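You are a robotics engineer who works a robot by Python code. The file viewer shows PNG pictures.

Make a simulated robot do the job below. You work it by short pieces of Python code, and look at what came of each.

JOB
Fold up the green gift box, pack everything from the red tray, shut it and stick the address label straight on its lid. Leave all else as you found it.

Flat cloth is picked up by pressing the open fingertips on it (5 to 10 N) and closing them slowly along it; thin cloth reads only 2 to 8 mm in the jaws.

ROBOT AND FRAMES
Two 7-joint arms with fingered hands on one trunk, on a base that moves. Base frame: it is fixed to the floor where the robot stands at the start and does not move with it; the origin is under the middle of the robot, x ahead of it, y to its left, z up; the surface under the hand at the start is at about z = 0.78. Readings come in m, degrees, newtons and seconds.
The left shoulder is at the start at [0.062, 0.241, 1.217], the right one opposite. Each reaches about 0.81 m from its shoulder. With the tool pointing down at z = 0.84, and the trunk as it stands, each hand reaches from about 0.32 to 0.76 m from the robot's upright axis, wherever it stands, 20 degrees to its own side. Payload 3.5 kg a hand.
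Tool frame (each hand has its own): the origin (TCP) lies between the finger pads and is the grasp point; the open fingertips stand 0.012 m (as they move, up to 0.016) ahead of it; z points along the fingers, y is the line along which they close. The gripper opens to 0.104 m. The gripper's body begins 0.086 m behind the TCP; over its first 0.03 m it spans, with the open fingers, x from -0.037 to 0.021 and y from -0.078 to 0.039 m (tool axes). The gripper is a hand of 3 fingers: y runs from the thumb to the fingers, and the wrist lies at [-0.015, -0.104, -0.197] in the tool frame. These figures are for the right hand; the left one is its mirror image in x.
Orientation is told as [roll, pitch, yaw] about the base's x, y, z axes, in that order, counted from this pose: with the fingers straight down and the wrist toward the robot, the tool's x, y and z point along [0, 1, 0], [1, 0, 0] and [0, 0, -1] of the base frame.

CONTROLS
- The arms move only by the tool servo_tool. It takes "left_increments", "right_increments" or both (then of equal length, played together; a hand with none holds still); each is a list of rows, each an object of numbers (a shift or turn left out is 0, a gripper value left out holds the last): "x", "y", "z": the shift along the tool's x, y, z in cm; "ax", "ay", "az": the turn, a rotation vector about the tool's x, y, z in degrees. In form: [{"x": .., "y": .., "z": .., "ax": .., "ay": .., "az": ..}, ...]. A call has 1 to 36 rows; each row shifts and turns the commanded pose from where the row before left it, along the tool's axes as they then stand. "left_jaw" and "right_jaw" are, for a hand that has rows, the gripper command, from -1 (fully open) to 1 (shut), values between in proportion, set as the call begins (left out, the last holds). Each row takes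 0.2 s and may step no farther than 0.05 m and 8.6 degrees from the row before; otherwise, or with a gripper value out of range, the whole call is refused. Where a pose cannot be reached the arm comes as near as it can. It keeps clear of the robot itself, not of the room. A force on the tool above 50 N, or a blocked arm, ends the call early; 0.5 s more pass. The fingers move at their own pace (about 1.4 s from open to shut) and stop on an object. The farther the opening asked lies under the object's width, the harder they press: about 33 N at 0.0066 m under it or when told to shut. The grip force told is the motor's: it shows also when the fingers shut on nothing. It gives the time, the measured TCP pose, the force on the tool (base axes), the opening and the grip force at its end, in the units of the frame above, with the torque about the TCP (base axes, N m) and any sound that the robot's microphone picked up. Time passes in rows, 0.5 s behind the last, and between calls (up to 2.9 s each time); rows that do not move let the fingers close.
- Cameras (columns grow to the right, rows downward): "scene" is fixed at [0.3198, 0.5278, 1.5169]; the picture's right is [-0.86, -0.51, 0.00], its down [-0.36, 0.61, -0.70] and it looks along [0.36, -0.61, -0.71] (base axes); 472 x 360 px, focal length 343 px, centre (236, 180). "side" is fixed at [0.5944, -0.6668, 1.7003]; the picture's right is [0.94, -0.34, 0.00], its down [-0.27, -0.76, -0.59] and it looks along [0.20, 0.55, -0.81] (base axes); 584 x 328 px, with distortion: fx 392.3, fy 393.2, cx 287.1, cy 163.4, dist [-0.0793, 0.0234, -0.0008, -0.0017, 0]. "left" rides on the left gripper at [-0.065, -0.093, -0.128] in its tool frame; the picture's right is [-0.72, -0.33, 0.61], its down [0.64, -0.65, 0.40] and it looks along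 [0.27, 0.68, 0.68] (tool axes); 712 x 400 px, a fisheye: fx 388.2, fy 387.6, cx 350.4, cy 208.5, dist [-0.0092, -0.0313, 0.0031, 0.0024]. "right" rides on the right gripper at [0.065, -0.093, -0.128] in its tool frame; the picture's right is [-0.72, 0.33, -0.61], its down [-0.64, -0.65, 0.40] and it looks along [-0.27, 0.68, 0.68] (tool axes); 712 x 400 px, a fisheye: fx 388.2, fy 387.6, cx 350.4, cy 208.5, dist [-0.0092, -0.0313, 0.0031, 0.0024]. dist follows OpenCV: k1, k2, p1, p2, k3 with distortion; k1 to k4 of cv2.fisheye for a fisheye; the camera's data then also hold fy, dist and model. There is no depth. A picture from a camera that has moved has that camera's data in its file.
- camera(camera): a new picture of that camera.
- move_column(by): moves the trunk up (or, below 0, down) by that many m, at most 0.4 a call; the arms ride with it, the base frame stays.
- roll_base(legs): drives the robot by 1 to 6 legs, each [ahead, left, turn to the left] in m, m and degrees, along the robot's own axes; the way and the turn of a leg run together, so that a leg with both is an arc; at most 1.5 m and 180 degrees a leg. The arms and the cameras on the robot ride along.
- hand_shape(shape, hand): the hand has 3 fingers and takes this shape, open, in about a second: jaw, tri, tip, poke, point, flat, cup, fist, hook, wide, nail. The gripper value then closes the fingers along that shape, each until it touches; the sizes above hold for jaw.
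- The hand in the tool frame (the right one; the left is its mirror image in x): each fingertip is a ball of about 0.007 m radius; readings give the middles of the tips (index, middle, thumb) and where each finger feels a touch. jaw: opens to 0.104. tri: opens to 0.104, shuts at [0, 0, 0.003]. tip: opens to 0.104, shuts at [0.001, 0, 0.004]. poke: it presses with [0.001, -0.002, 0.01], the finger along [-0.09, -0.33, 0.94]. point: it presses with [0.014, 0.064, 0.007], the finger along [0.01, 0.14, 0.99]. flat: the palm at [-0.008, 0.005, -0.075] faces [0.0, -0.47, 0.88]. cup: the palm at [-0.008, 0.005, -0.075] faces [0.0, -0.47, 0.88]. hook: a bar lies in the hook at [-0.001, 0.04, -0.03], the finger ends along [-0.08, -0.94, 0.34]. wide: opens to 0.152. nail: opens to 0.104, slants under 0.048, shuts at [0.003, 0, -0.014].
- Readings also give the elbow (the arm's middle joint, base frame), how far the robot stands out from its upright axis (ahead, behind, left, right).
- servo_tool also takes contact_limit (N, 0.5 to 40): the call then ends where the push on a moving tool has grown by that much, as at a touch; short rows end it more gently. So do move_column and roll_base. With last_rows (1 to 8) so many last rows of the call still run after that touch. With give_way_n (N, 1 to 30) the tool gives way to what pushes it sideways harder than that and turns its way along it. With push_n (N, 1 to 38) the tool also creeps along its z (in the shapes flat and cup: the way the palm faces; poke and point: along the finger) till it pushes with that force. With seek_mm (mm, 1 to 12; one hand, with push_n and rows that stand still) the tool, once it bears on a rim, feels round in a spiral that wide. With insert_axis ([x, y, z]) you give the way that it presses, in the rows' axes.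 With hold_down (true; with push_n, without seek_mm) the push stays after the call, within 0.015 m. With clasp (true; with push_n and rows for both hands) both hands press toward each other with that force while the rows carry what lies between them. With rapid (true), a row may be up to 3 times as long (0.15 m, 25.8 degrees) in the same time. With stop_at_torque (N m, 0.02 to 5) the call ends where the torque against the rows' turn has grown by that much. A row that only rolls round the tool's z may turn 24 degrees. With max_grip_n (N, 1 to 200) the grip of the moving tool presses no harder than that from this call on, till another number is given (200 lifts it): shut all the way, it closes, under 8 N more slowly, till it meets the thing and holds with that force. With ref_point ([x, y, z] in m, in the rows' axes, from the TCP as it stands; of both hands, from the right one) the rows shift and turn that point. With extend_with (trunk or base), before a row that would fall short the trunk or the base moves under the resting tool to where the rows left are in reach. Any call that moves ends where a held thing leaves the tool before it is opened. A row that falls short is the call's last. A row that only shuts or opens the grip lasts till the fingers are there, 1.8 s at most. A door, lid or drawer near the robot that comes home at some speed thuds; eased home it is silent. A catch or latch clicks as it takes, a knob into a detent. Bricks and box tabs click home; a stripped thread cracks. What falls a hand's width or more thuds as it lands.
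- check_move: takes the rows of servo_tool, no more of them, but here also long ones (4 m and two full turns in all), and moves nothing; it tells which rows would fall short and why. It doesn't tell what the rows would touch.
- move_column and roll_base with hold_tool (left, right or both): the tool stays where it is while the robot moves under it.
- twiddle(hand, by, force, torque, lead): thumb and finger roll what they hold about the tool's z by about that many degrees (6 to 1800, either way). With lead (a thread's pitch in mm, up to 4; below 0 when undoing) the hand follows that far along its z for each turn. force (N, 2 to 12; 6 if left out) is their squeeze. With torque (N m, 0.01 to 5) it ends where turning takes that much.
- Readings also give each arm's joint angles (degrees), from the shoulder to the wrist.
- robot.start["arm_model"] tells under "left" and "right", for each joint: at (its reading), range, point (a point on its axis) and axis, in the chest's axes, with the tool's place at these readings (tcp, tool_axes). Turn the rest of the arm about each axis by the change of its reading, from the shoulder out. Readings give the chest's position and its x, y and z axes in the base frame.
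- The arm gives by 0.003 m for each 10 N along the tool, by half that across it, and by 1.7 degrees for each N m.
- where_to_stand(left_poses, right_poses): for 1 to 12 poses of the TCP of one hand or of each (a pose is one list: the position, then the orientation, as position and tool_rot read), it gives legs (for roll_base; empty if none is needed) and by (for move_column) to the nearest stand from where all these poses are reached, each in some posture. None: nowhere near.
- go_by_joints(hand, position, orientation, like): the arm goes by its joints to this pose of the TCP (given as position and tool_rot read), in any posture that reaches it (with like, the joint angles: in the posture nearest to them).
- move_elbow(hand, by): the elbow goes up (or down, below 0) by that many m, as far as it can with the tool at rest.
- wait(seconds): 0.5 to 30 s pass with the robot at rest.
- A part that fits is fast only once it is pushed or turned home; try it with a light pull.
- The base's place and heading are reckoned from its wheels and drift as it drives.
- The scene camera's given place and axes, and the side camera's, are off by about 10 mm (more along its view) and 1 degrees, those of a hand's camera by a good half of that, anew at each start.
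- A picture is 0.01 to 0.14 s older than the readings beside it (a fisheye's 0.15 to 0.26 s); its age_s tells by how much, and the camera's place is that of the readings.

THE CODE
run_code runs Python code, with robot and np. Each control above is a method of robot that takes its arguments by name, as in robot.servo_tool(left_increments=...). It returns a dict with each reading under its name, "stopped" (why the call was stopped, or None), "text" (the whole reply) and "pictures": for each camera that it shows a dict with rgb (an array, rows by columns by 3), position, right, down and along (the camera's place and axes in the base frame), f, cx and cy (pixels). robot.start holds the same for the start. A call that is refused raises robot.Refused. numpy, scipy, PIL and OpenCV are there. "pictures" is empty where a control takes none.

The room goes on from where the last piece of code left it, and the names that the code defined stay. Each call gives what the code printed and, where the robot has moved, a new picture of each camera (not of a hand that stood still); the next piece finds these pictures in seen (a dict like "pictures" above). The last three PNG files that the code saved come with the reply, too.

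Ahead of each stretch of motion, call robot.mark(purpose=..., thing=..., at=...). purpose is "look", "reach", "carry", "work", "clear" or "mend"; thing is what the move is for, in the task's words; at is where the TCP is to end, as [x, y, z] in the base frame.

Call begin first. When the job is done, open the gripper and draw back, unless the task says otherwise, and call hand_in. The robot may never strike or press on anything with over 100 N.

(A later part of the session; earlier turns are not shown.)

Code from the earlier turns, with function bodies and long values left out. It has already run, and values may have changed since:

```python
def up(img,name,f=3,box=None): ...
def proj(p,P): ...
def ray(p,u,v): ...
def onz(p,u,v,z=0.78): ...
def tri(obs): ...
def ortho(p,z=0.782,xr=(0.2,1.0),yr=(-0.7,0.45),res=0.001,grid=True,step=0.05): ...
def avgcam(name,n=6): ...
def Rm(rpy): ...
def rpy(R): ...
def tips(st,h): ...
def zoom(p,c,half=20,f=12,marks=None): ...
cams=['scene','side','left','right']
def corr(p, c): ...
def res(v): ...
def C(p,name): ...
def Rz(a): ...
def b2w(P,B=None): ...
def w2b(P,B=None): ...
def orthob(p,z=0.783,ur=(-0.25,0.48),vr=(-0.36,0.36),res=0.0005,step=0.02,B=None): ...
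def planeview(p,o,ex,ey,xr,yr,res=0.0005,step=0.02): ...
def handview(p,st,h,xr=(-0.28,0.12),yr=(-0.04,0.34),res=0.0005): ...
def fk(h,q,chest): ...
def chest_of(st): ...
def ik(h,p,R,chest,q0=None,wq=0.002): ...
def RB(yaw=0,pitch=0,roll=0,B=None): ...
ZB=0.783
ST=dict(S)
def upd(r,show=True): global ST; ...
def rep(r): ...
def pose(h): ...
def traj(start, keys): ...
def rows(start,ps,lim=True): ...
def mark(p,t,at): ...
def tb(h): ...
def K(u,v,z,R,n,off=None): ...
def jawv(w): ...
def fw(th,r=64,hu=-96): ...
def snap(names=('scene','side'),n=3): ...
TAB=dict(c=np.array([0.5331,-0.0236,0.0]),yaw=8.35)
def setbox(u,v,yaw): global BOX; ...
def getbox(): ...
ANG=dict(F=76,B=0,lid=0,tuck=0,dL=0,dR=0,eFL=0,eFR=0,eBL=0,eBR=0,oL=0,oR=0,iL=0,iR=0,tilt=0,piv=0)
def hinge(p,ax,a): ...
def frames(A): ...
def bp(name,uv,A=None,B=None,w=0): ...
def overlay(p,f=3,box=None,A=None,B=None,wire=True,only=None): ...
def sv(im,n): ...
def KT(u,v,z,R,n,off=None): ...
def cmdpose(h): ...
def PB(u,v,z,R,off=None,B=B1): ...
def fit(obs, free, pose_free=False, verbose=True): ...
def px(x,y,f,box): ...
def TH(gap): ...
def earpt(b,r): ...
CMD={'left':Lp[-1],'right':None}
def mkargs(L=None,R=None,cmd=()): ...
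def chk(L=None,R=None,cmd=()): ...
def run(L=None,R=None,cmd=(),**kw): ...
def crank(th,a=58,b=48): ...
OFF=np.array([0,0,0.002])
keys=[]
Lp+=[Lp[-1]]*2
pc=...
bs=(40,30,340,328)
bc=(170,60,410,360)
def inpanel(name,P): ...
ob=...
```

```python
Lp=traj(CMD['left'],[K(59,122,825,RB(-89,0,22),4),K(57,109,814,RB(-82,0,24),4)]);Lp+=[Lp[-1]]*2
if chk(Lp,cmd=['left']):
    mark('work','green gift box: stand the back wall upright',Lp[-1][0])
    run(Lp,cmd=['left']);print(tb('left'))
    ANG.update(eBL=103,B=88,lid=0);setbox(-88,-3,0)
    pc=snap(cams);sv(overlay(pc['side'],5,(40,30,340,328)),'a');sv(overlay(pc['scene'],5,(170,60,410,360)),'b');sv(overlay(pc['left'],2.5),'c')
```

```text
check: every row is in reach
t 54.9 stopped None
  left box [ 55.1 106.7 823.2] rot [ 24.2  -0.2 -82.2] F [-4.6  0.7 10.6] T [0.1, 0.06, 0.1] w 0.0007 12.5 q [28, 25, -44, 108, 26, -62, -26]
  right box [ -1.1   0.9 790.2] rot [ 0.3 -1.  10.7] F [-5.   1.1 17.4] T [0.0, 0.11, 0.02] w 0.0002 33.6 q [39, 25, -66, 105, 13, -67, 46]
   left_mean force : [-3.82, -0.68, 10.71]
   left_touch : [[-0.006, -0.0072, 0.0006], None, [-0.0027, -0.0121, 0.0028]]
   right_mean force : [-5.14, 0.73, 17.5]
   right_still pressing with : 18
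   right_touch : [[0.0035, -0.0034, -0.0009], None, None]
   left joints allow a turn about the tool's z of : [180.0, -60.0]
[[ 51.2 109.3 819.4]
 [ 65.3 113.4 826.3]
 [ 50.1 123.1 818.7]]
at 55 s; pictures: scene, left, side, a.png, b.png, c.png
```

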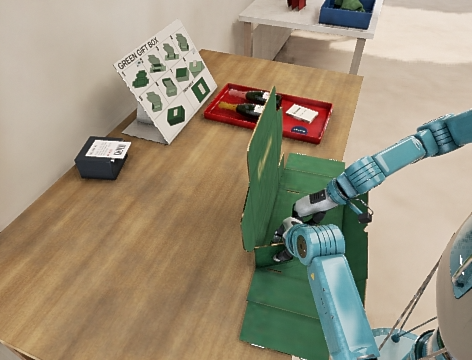

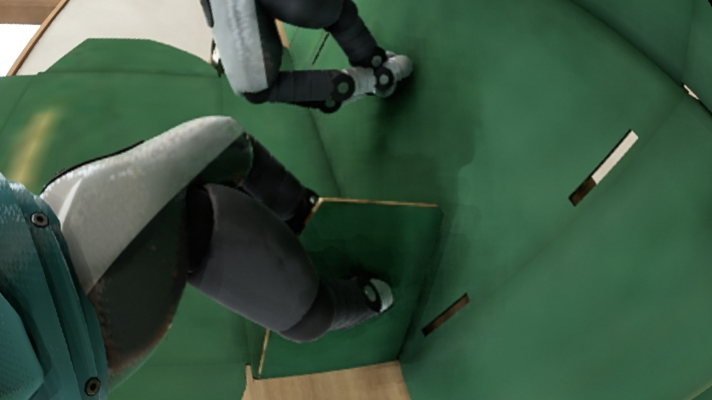

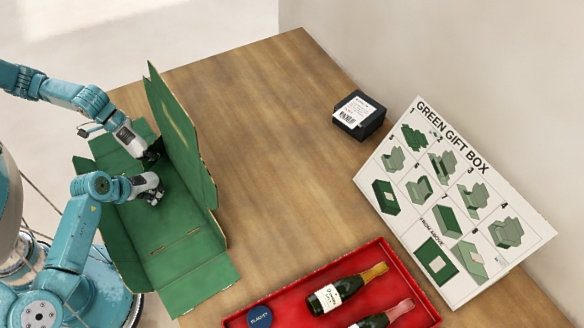

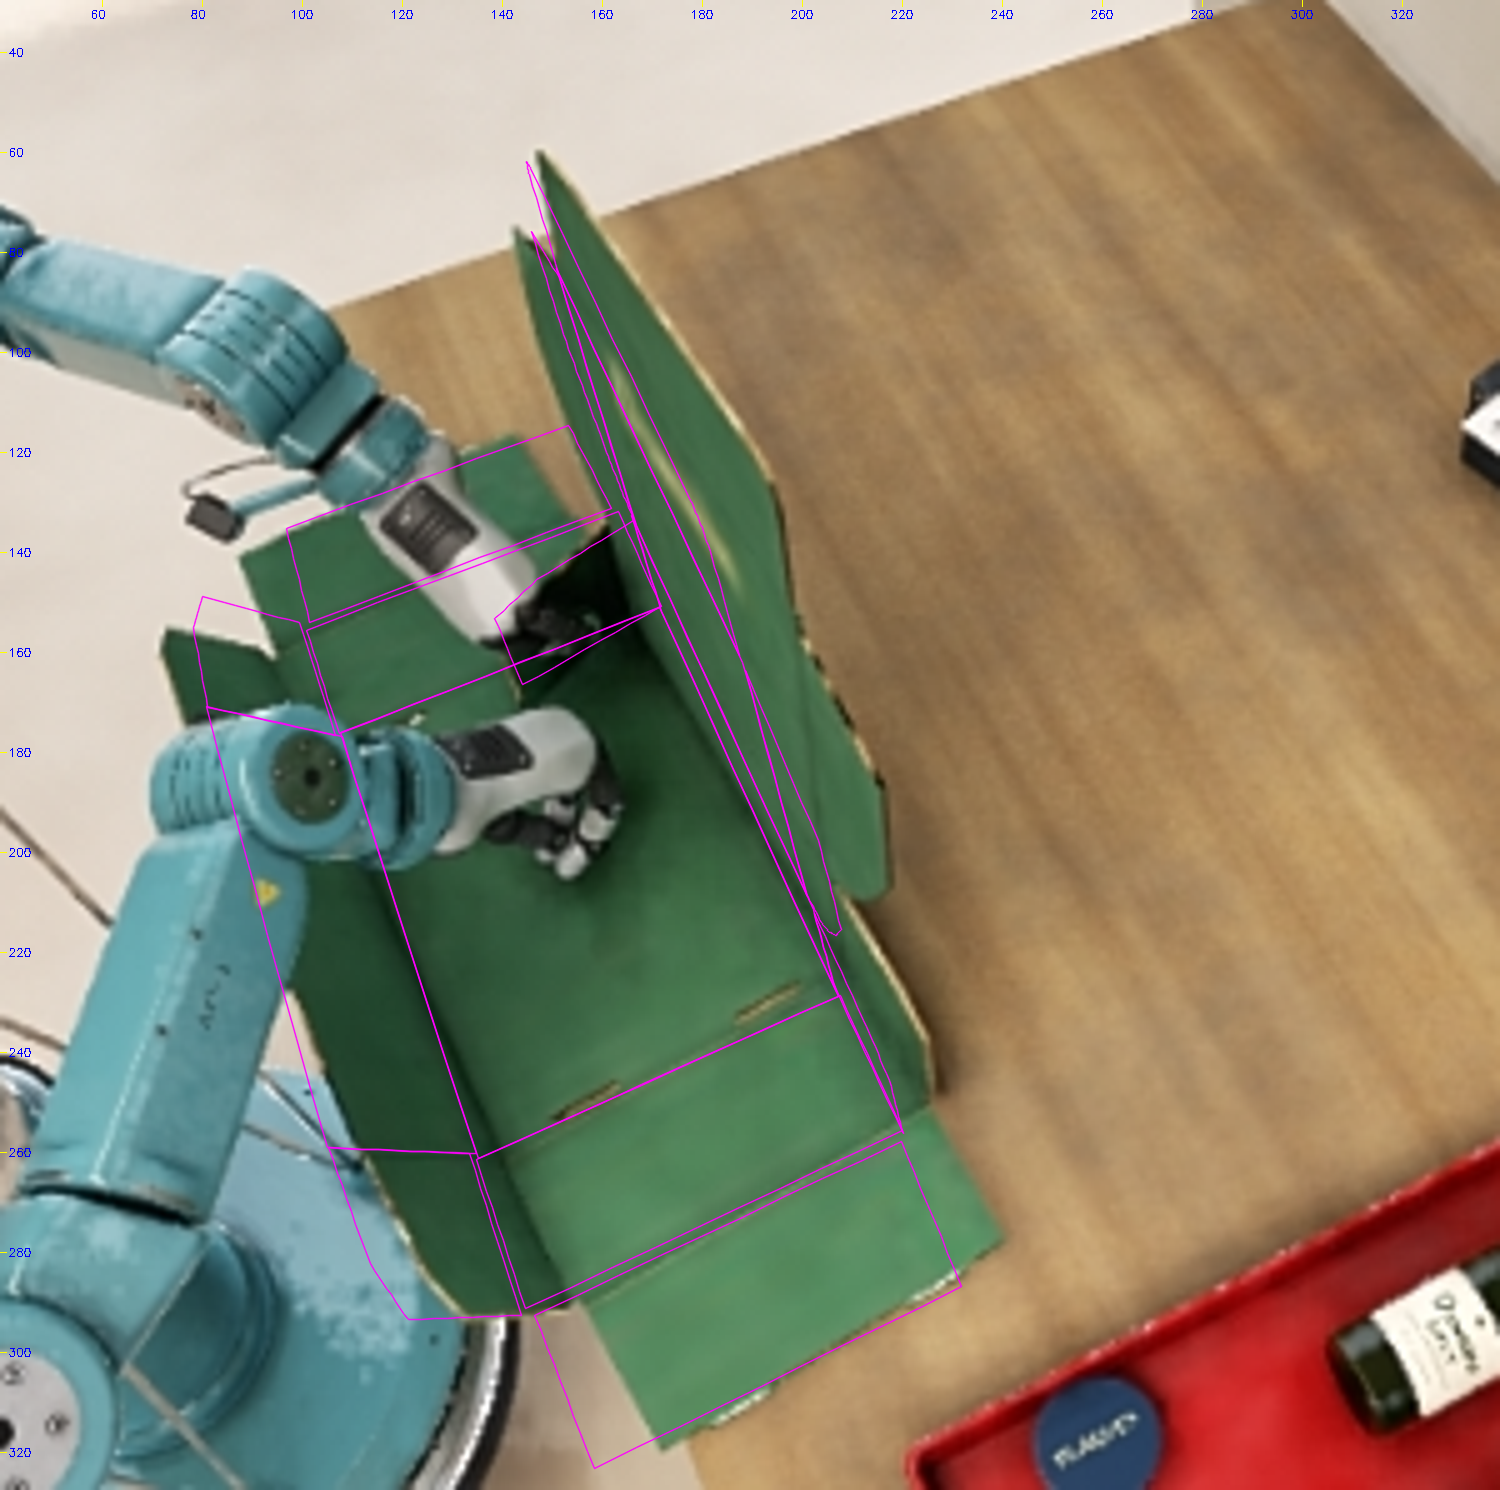

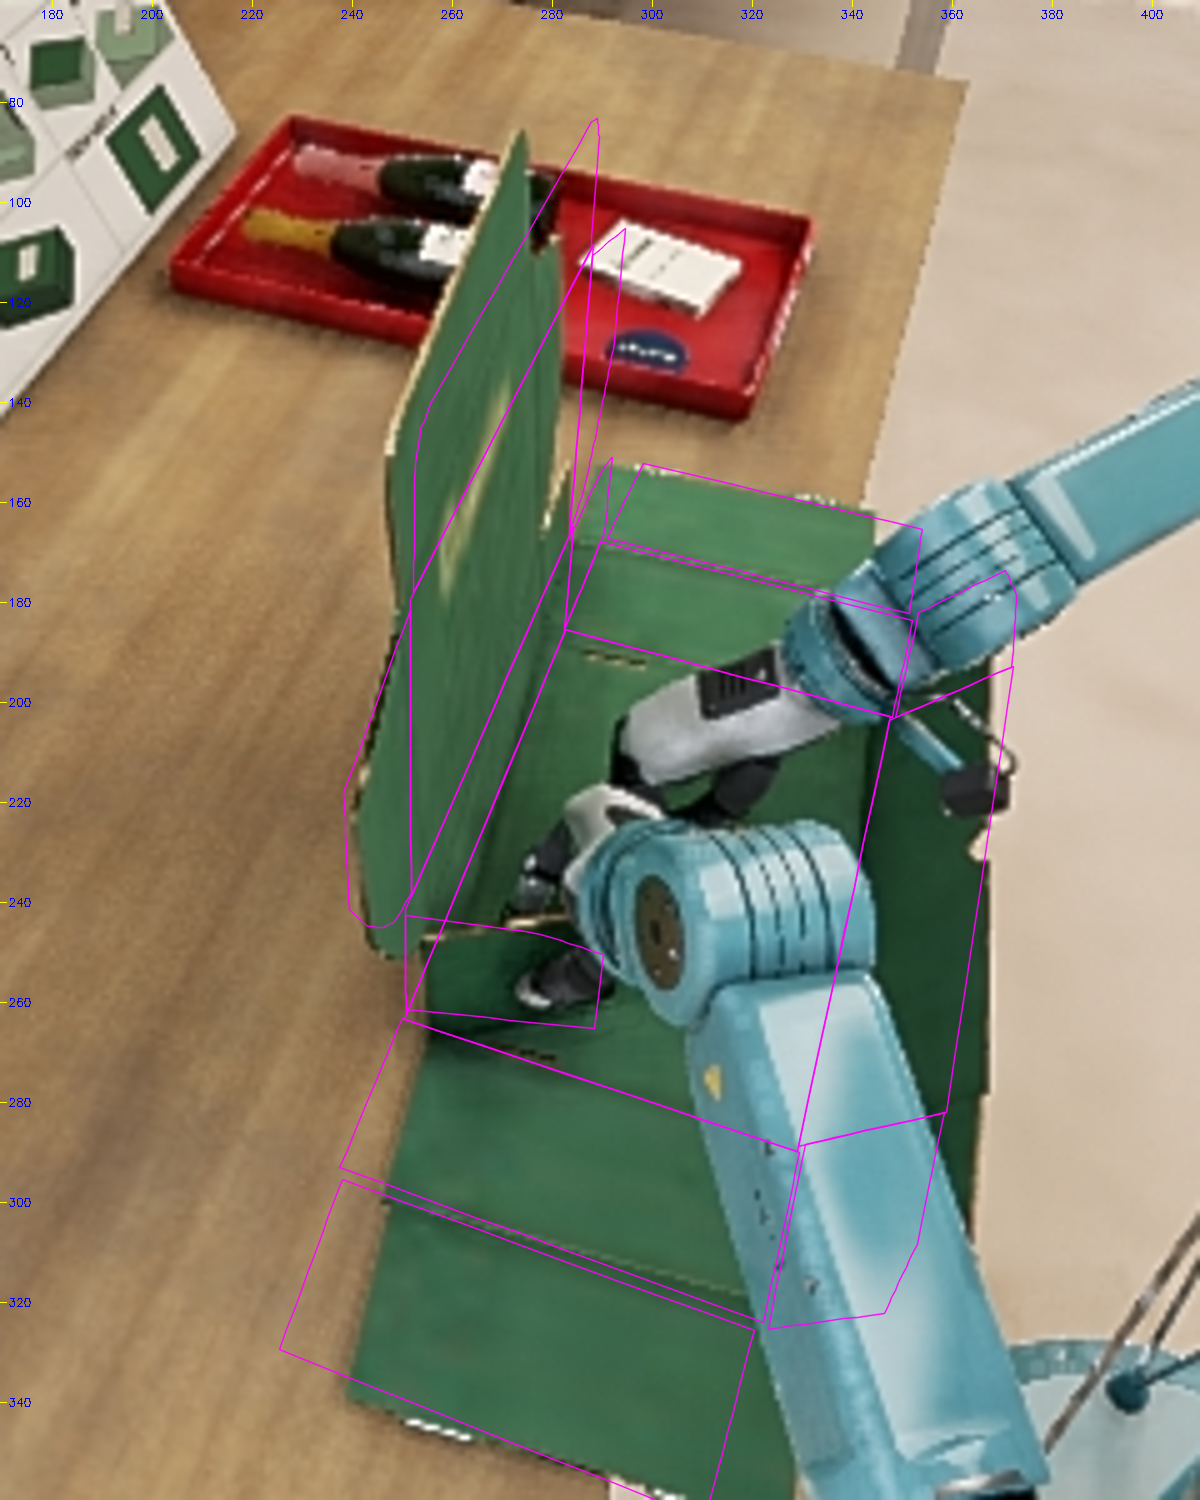

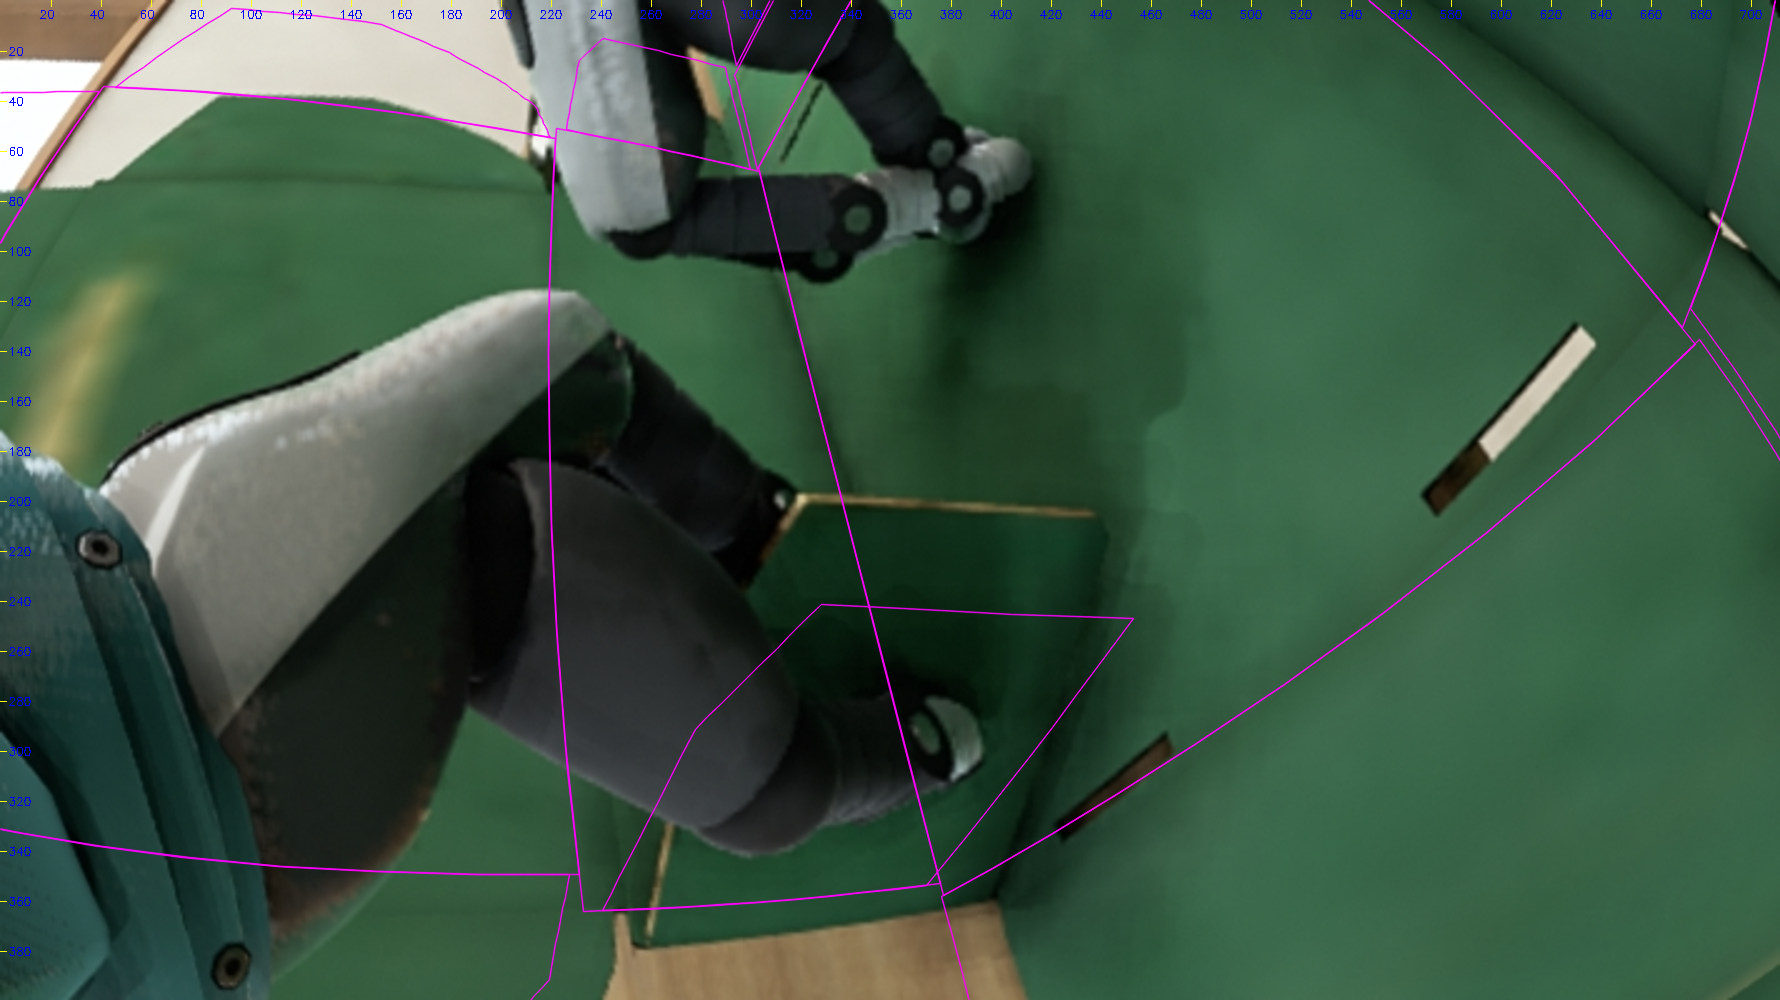

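```python
setbox(-89.5,-3.1,5.5)
fit([(pc['side'],'dL',(336,206),px(515,229,5,bs)),(pc['side'],'dR',(336,-206),px(882,778,5,bs)),(pc['side'],'eBR',(162,-232),px(932,1040,5,bs)),(pc['side'],'eBL',(101,232),px(522,700,5,bs)),(pc['scene'],'dR',(336,-206),px(558,238,5,bc)),(pc['scene'],'dL',(336,206),px(358,775,5,bc)),(pc['left'],'eBL',(101,232),px(1097,517,2.5,(0,0))),(pc['left'],'eBL',(162,232),px(800,497,2.5,(0,0)))],['eBL','B','lid'])
print(inpanel('eBL',tips(ST,'left')),tb('left'))
Lp=traj(CMD['left'],[K(50,107,808,RB(-74,0,24),4)]);Lp+=[Lp[-1]]*2
if chk(Lp,cmd=['left']):
    mark('work','green gift box: hold the back wall upright by its ear',Lp[-1][0])
    run(Lp,cmd=['left']);print(tb('left'))
    ANG.update(B=91)
    pc=snap(cams);sv(overlay(pc['side'],5,(40,30,340,328)),'a');sv(overlay(pc['left'],2.5),'c')
```

```text
{'eBL': 115.7, 'B': 86.3, 'lid': -3.1} [-89.5  -3.1   5.5] res [-0.2, -0.8, 0.2, 1.7, -1.6, 0.3, 0.2, 1.7, -0.1, -1.7, -1.7, 9.0, 3.0, 1.1, -2.8, -2.1]
[[129.4 197.1   8.3]
 [137.2 183.   10.4]
 [128.7 192.   -4.7]] [[ 51.3 109.2 819.4]
 [ 65.4 113.4 826.3]
 [ 50.2 123.1 818.7]]
check: every row is in reach
t 56.4 stopped None
  left box [ 51.4 106.7 816.3] rot [ 24.4  -0.2 -73.8] F [1.8 0.7 9.6] T [0.1, -0.01, 0.09] w 0.0002 12.0 q [24, 21, -44, 109, 15, -65, -18]
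  right box [ -1.1   1.  790.2] rot [ 0.3 -1.  10.6] F [-6.1  2.  18.6] T [-0.01, 0.12, 0.01] w 0.0002 33.2 q [39, 25, -66, 105, 13, -67, 46]
   left_mean force : [2.04, 2.16, 9.94]
   left_touch : [[-0.0062, -0.0074, 0.0001], None, [0.001, -0.0134, 0.0036]]
   right_mean force : [-5.92, -0.49, 18.26]
   right_still pressing with : 18
   left joints allow a turn about the tool's z of : [180.0, -50.0]
[[ 45.2 109.5 812.1]
 [ 60.5 113.6 819.2]
 [ 46.6 123.3 813.6]]
at 56 s; pictures: scene, left, side, a.png, c.png
```

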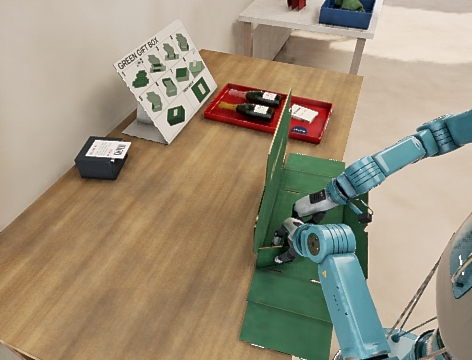

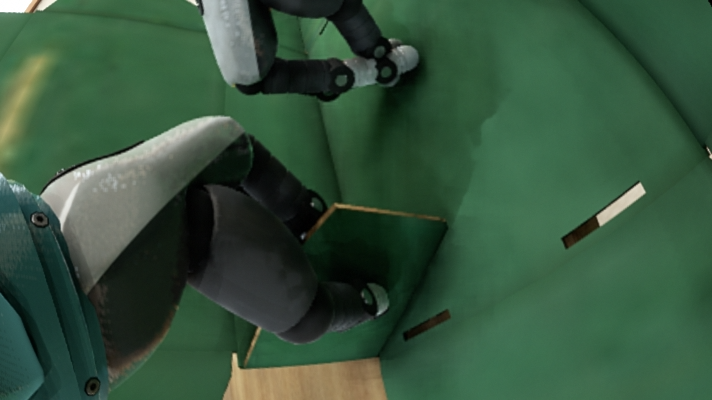

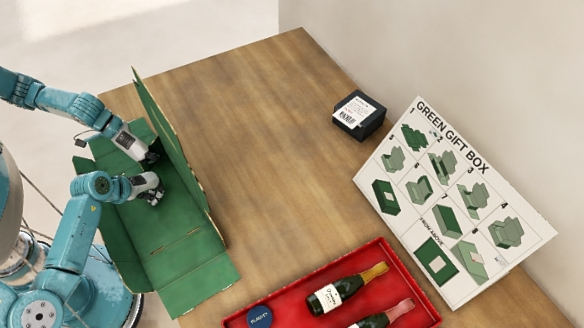

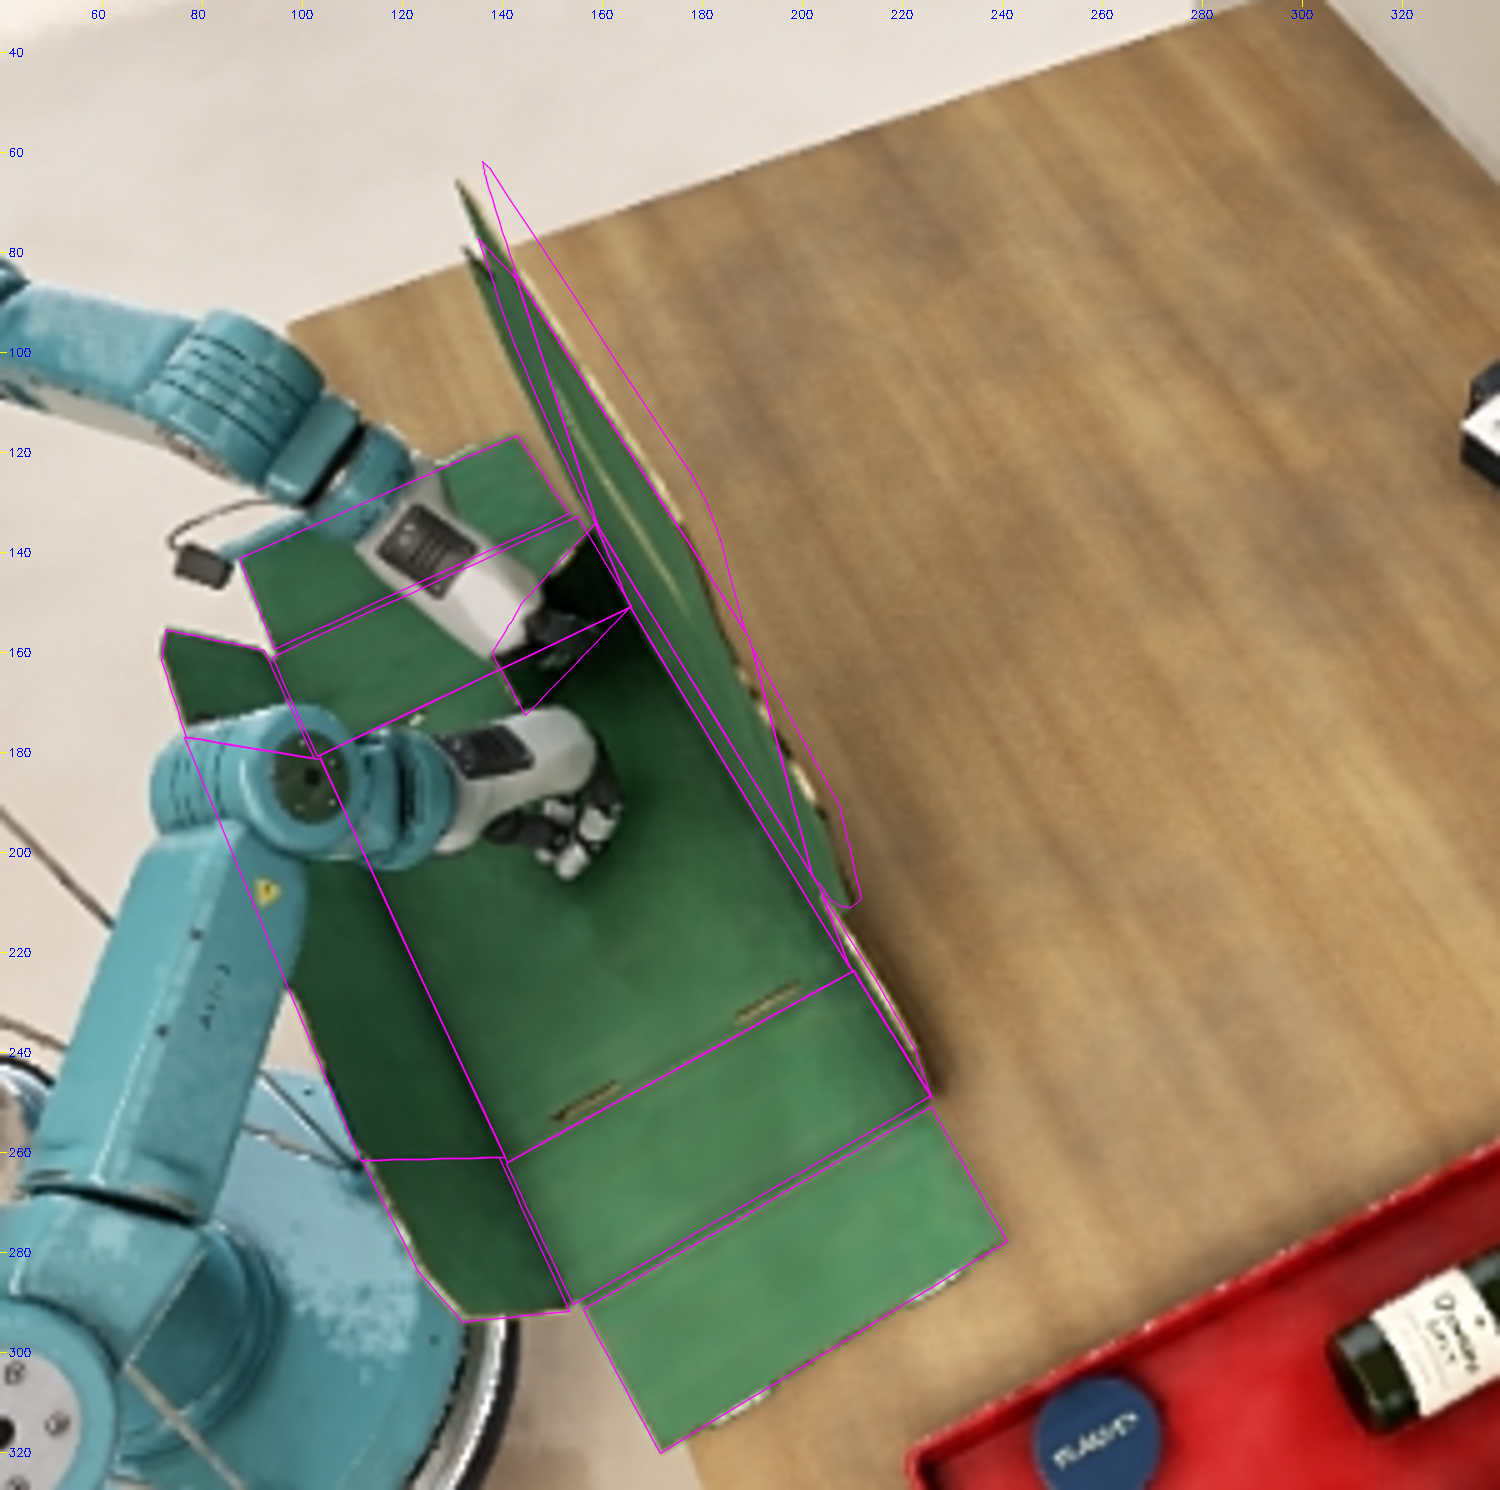

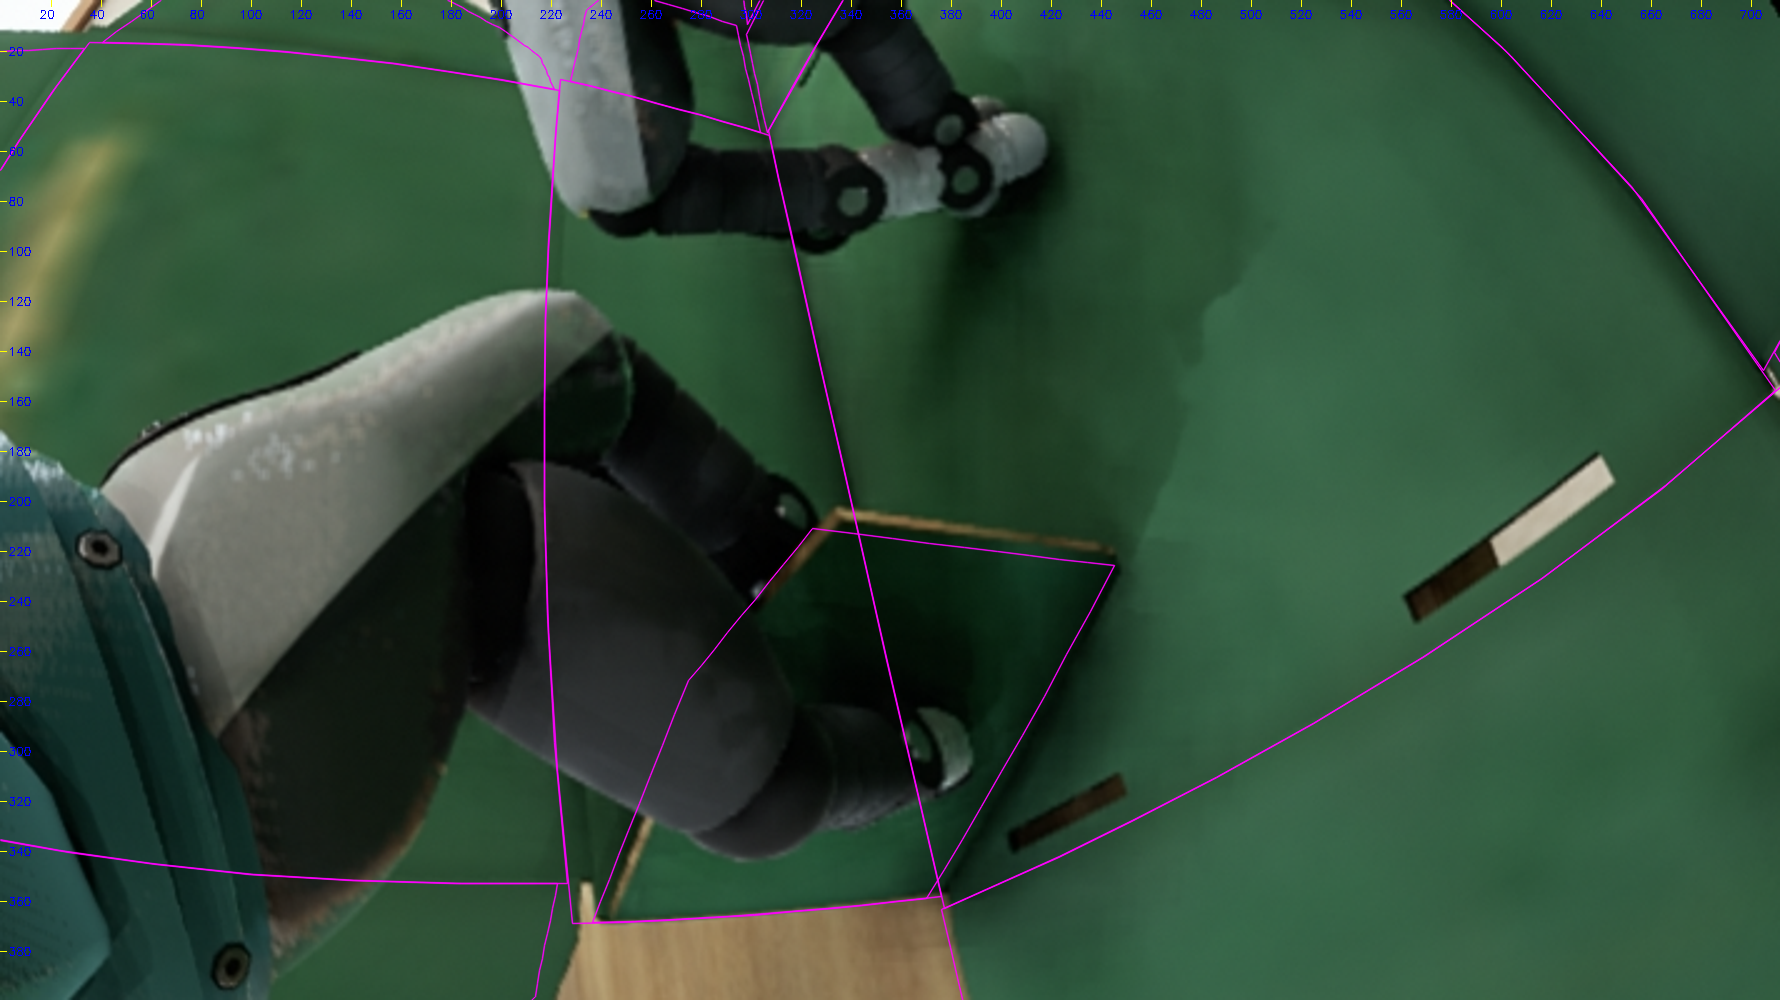

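```python
ANG.update(B=91,lid=0,eBL=117)
def loadcmd(h,c=0.0006):
    p,R=pose(h);F=np.array(ST.get(h+'_mean force',ST[h+'_contact_force']));return p-c*F,R
CMD['right']=loadcmd('right')
Rp=traj(CMD['right'],[K(-3,-2,808,RB(11,0),4),K(-50,-60,810,RB(8,6),3),K(-72,-88,804,RB(5,10),3)])
Lp=[CMD['left']]
if chk(Lp,Rp,cmd=['left','right']):
    mark('mend','green gift box: turn it back square',Rp[-1][0])
    run(Lp,Rp,cmd=['left','right'],max_grip_n=30,right_jaw=jawv(6));print(tb('left'),tb('right'))
    pc=snap(cams);sv(overlay(pc['side'],5,(40,30,340,328)),'a');sv(overlay(pc['right'],2.5),'c')
```

```text
check: every row is in reach
t 58.8 stopped None
  left box [ 51.5 106.9 815.9] rot [ 24.4  -0.2 -73.8] F [ 0.9  3.  10.9] T [0.09, 0.04, 0.1] w 0.0002 29.7 q [24, 21, -44, 110, 15, -65, -18]
  right box [-76.6 -88.  808.3] rot [-0.5 10.7  4.4] F [-0.2 -0.1  0.6] T [-0.02, 0.02, 0.0] w 0.0025 0.1 q [37, 41, -61, 120, 26, -78, 47]
   left_touch : [[-0.006, -0.0077, 0.0008], [0.0091, -0.0118, 0.0004], [-0.0008, -0.0118, 0.0018]]
   left joints allow a turn about the tool's z of : [210.0, -50.0]
   right joints allow a turn about the tool's z of : [50.0, -210.0]
[[ 46.5 109.  812.1]
 [ 59.4 114.2 818.4]
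 [ 46.2 121.5 812.4]] [[-79.7 -81.9 810. ]
 [-78.1 -98.7 810.9]
 [-66.5 -88.2 810.3]]
at 59 s; pictures: scene, right, side, a.png, c.png
```

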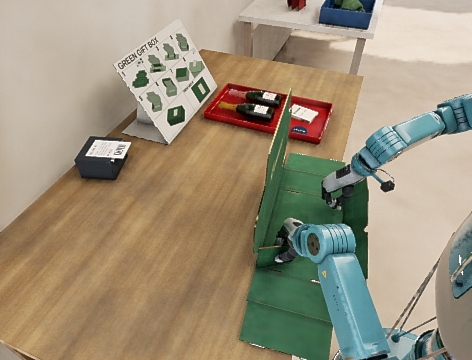

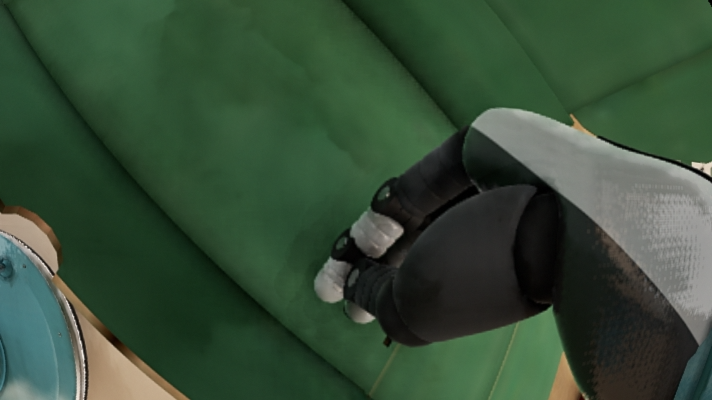

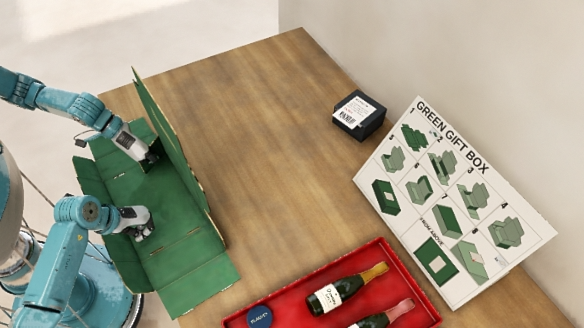

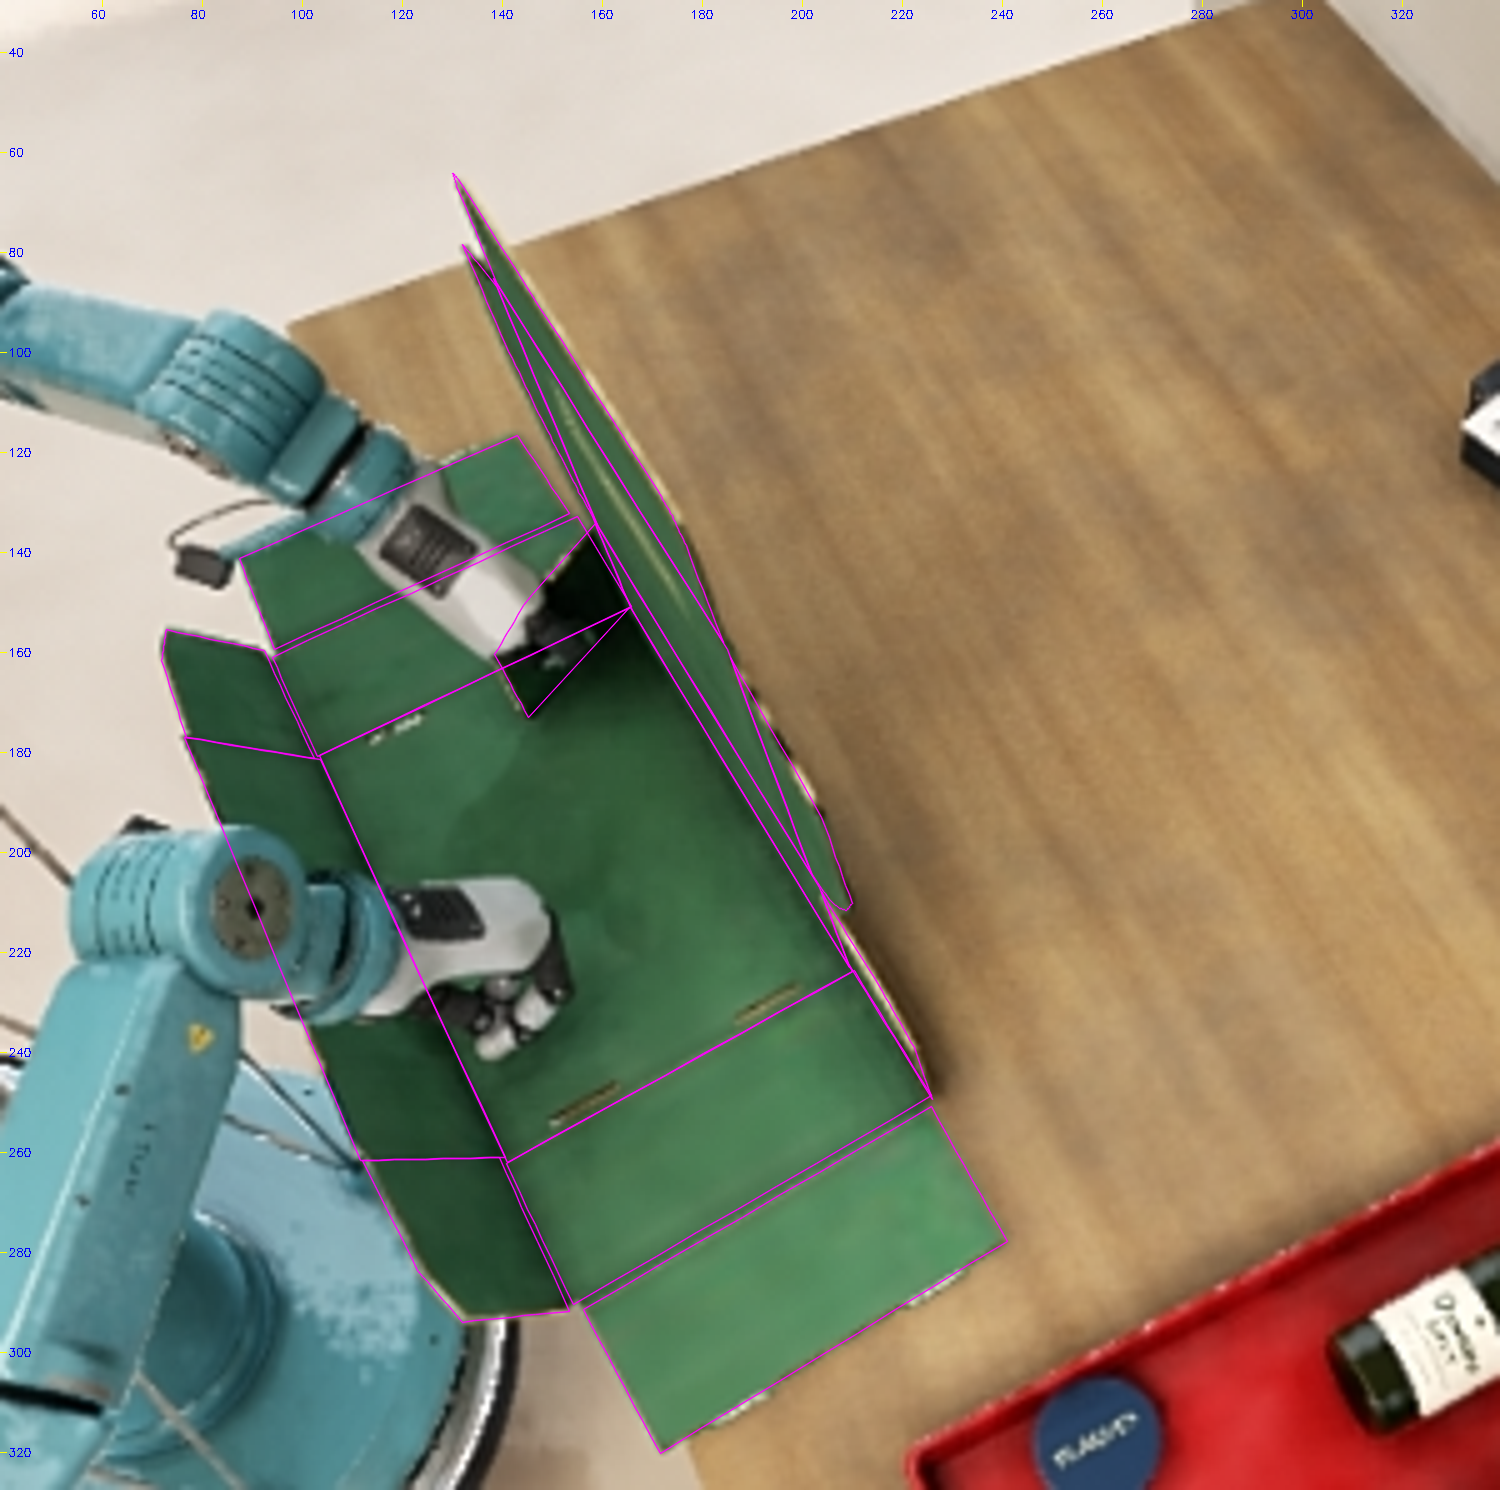

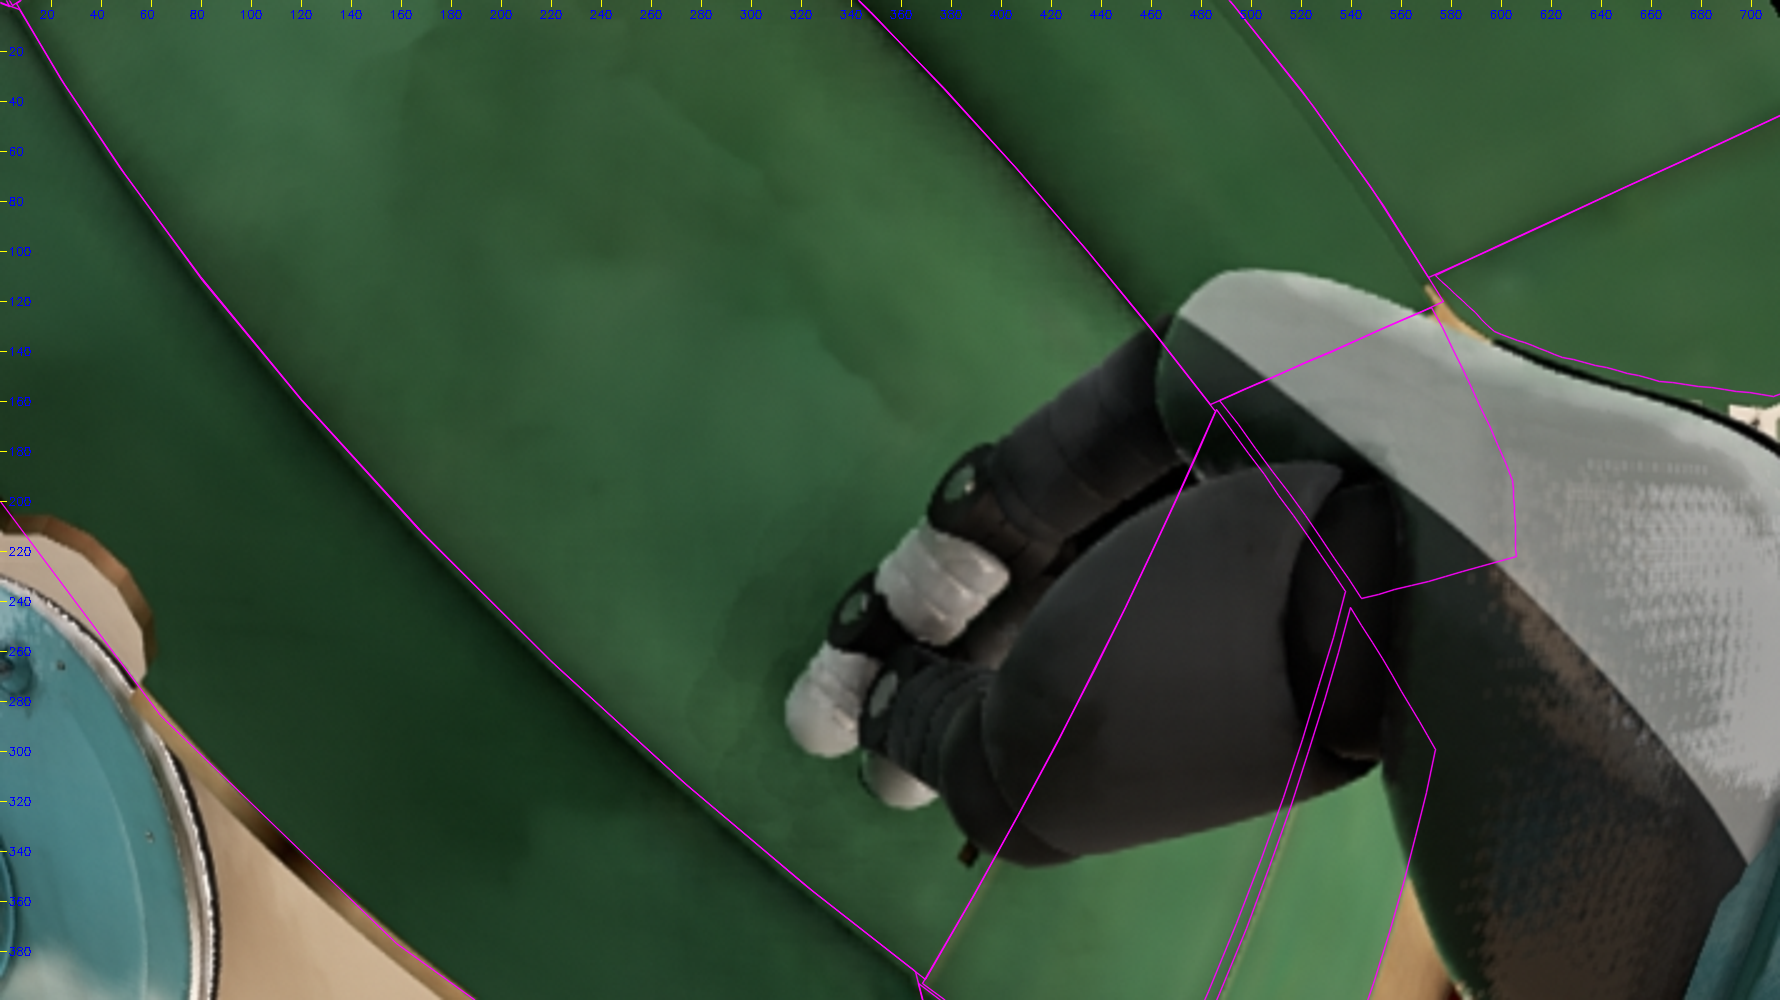

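```python
Rp=traj(pose('right'),[K(-87,-88,792.5,RB(4,10),3),K(-116,-74,792.5,RB(0,10),5)])
if chk(None,Rp):
    mark('mend','green gift box: turn it back square',Rp[-1][0])
    run(None,Rp);print(tb('left'),tb('right'))
    setbox(-101,6,-0.5)
    pc=snap(cams);sv(overlay(pc['side'],5,(40,30,340,328)),'a');sv(overlay(pc['scene'],5,(170,60,410,360)),'b');sv(overlay(pc['left'],2.5),'c')
```

```text
check: every row is in reach
t 60.7 stopped None
  left box [ 48.3 104.7 815.2] rot [ 24.2  -0.1 -74. ] F [-3.7  1.2  9.6] T [0.08, 0.05, 0.08] w 0.0002 29.9 q [24, 21, -44, 109, 15, -65, -18]
  right box [-114.4  -75.   794.1] rot [-0.1  9.6  0.5] F [ 2.7 -0.8  1.9] T [0.0, 0.03, -0.03] w 0.0025 0.1 q [29, 42, -62, 126, 17, -79, 55]
   left_touch : [[-0.0056, -0.0081, 0.0006], [0.011, -0.009, 0.0031], [-0.0007, -0.0124, 0.0024]]
   right joints allow a turn about the tool's z of : [60.0, -230.0]
[[ 43.1 109.  811.9]
 [ 57.9 111.8 816.5]
 [ 43.8 119.8 812.8]] [[-117.1  -68.8  795.8]
 [-116.7  -85.7  796.6]
 [-104.4  -76.   796.3]]
at 61 s; pictures: scene, right, side, a.png, b.png, c.png
```

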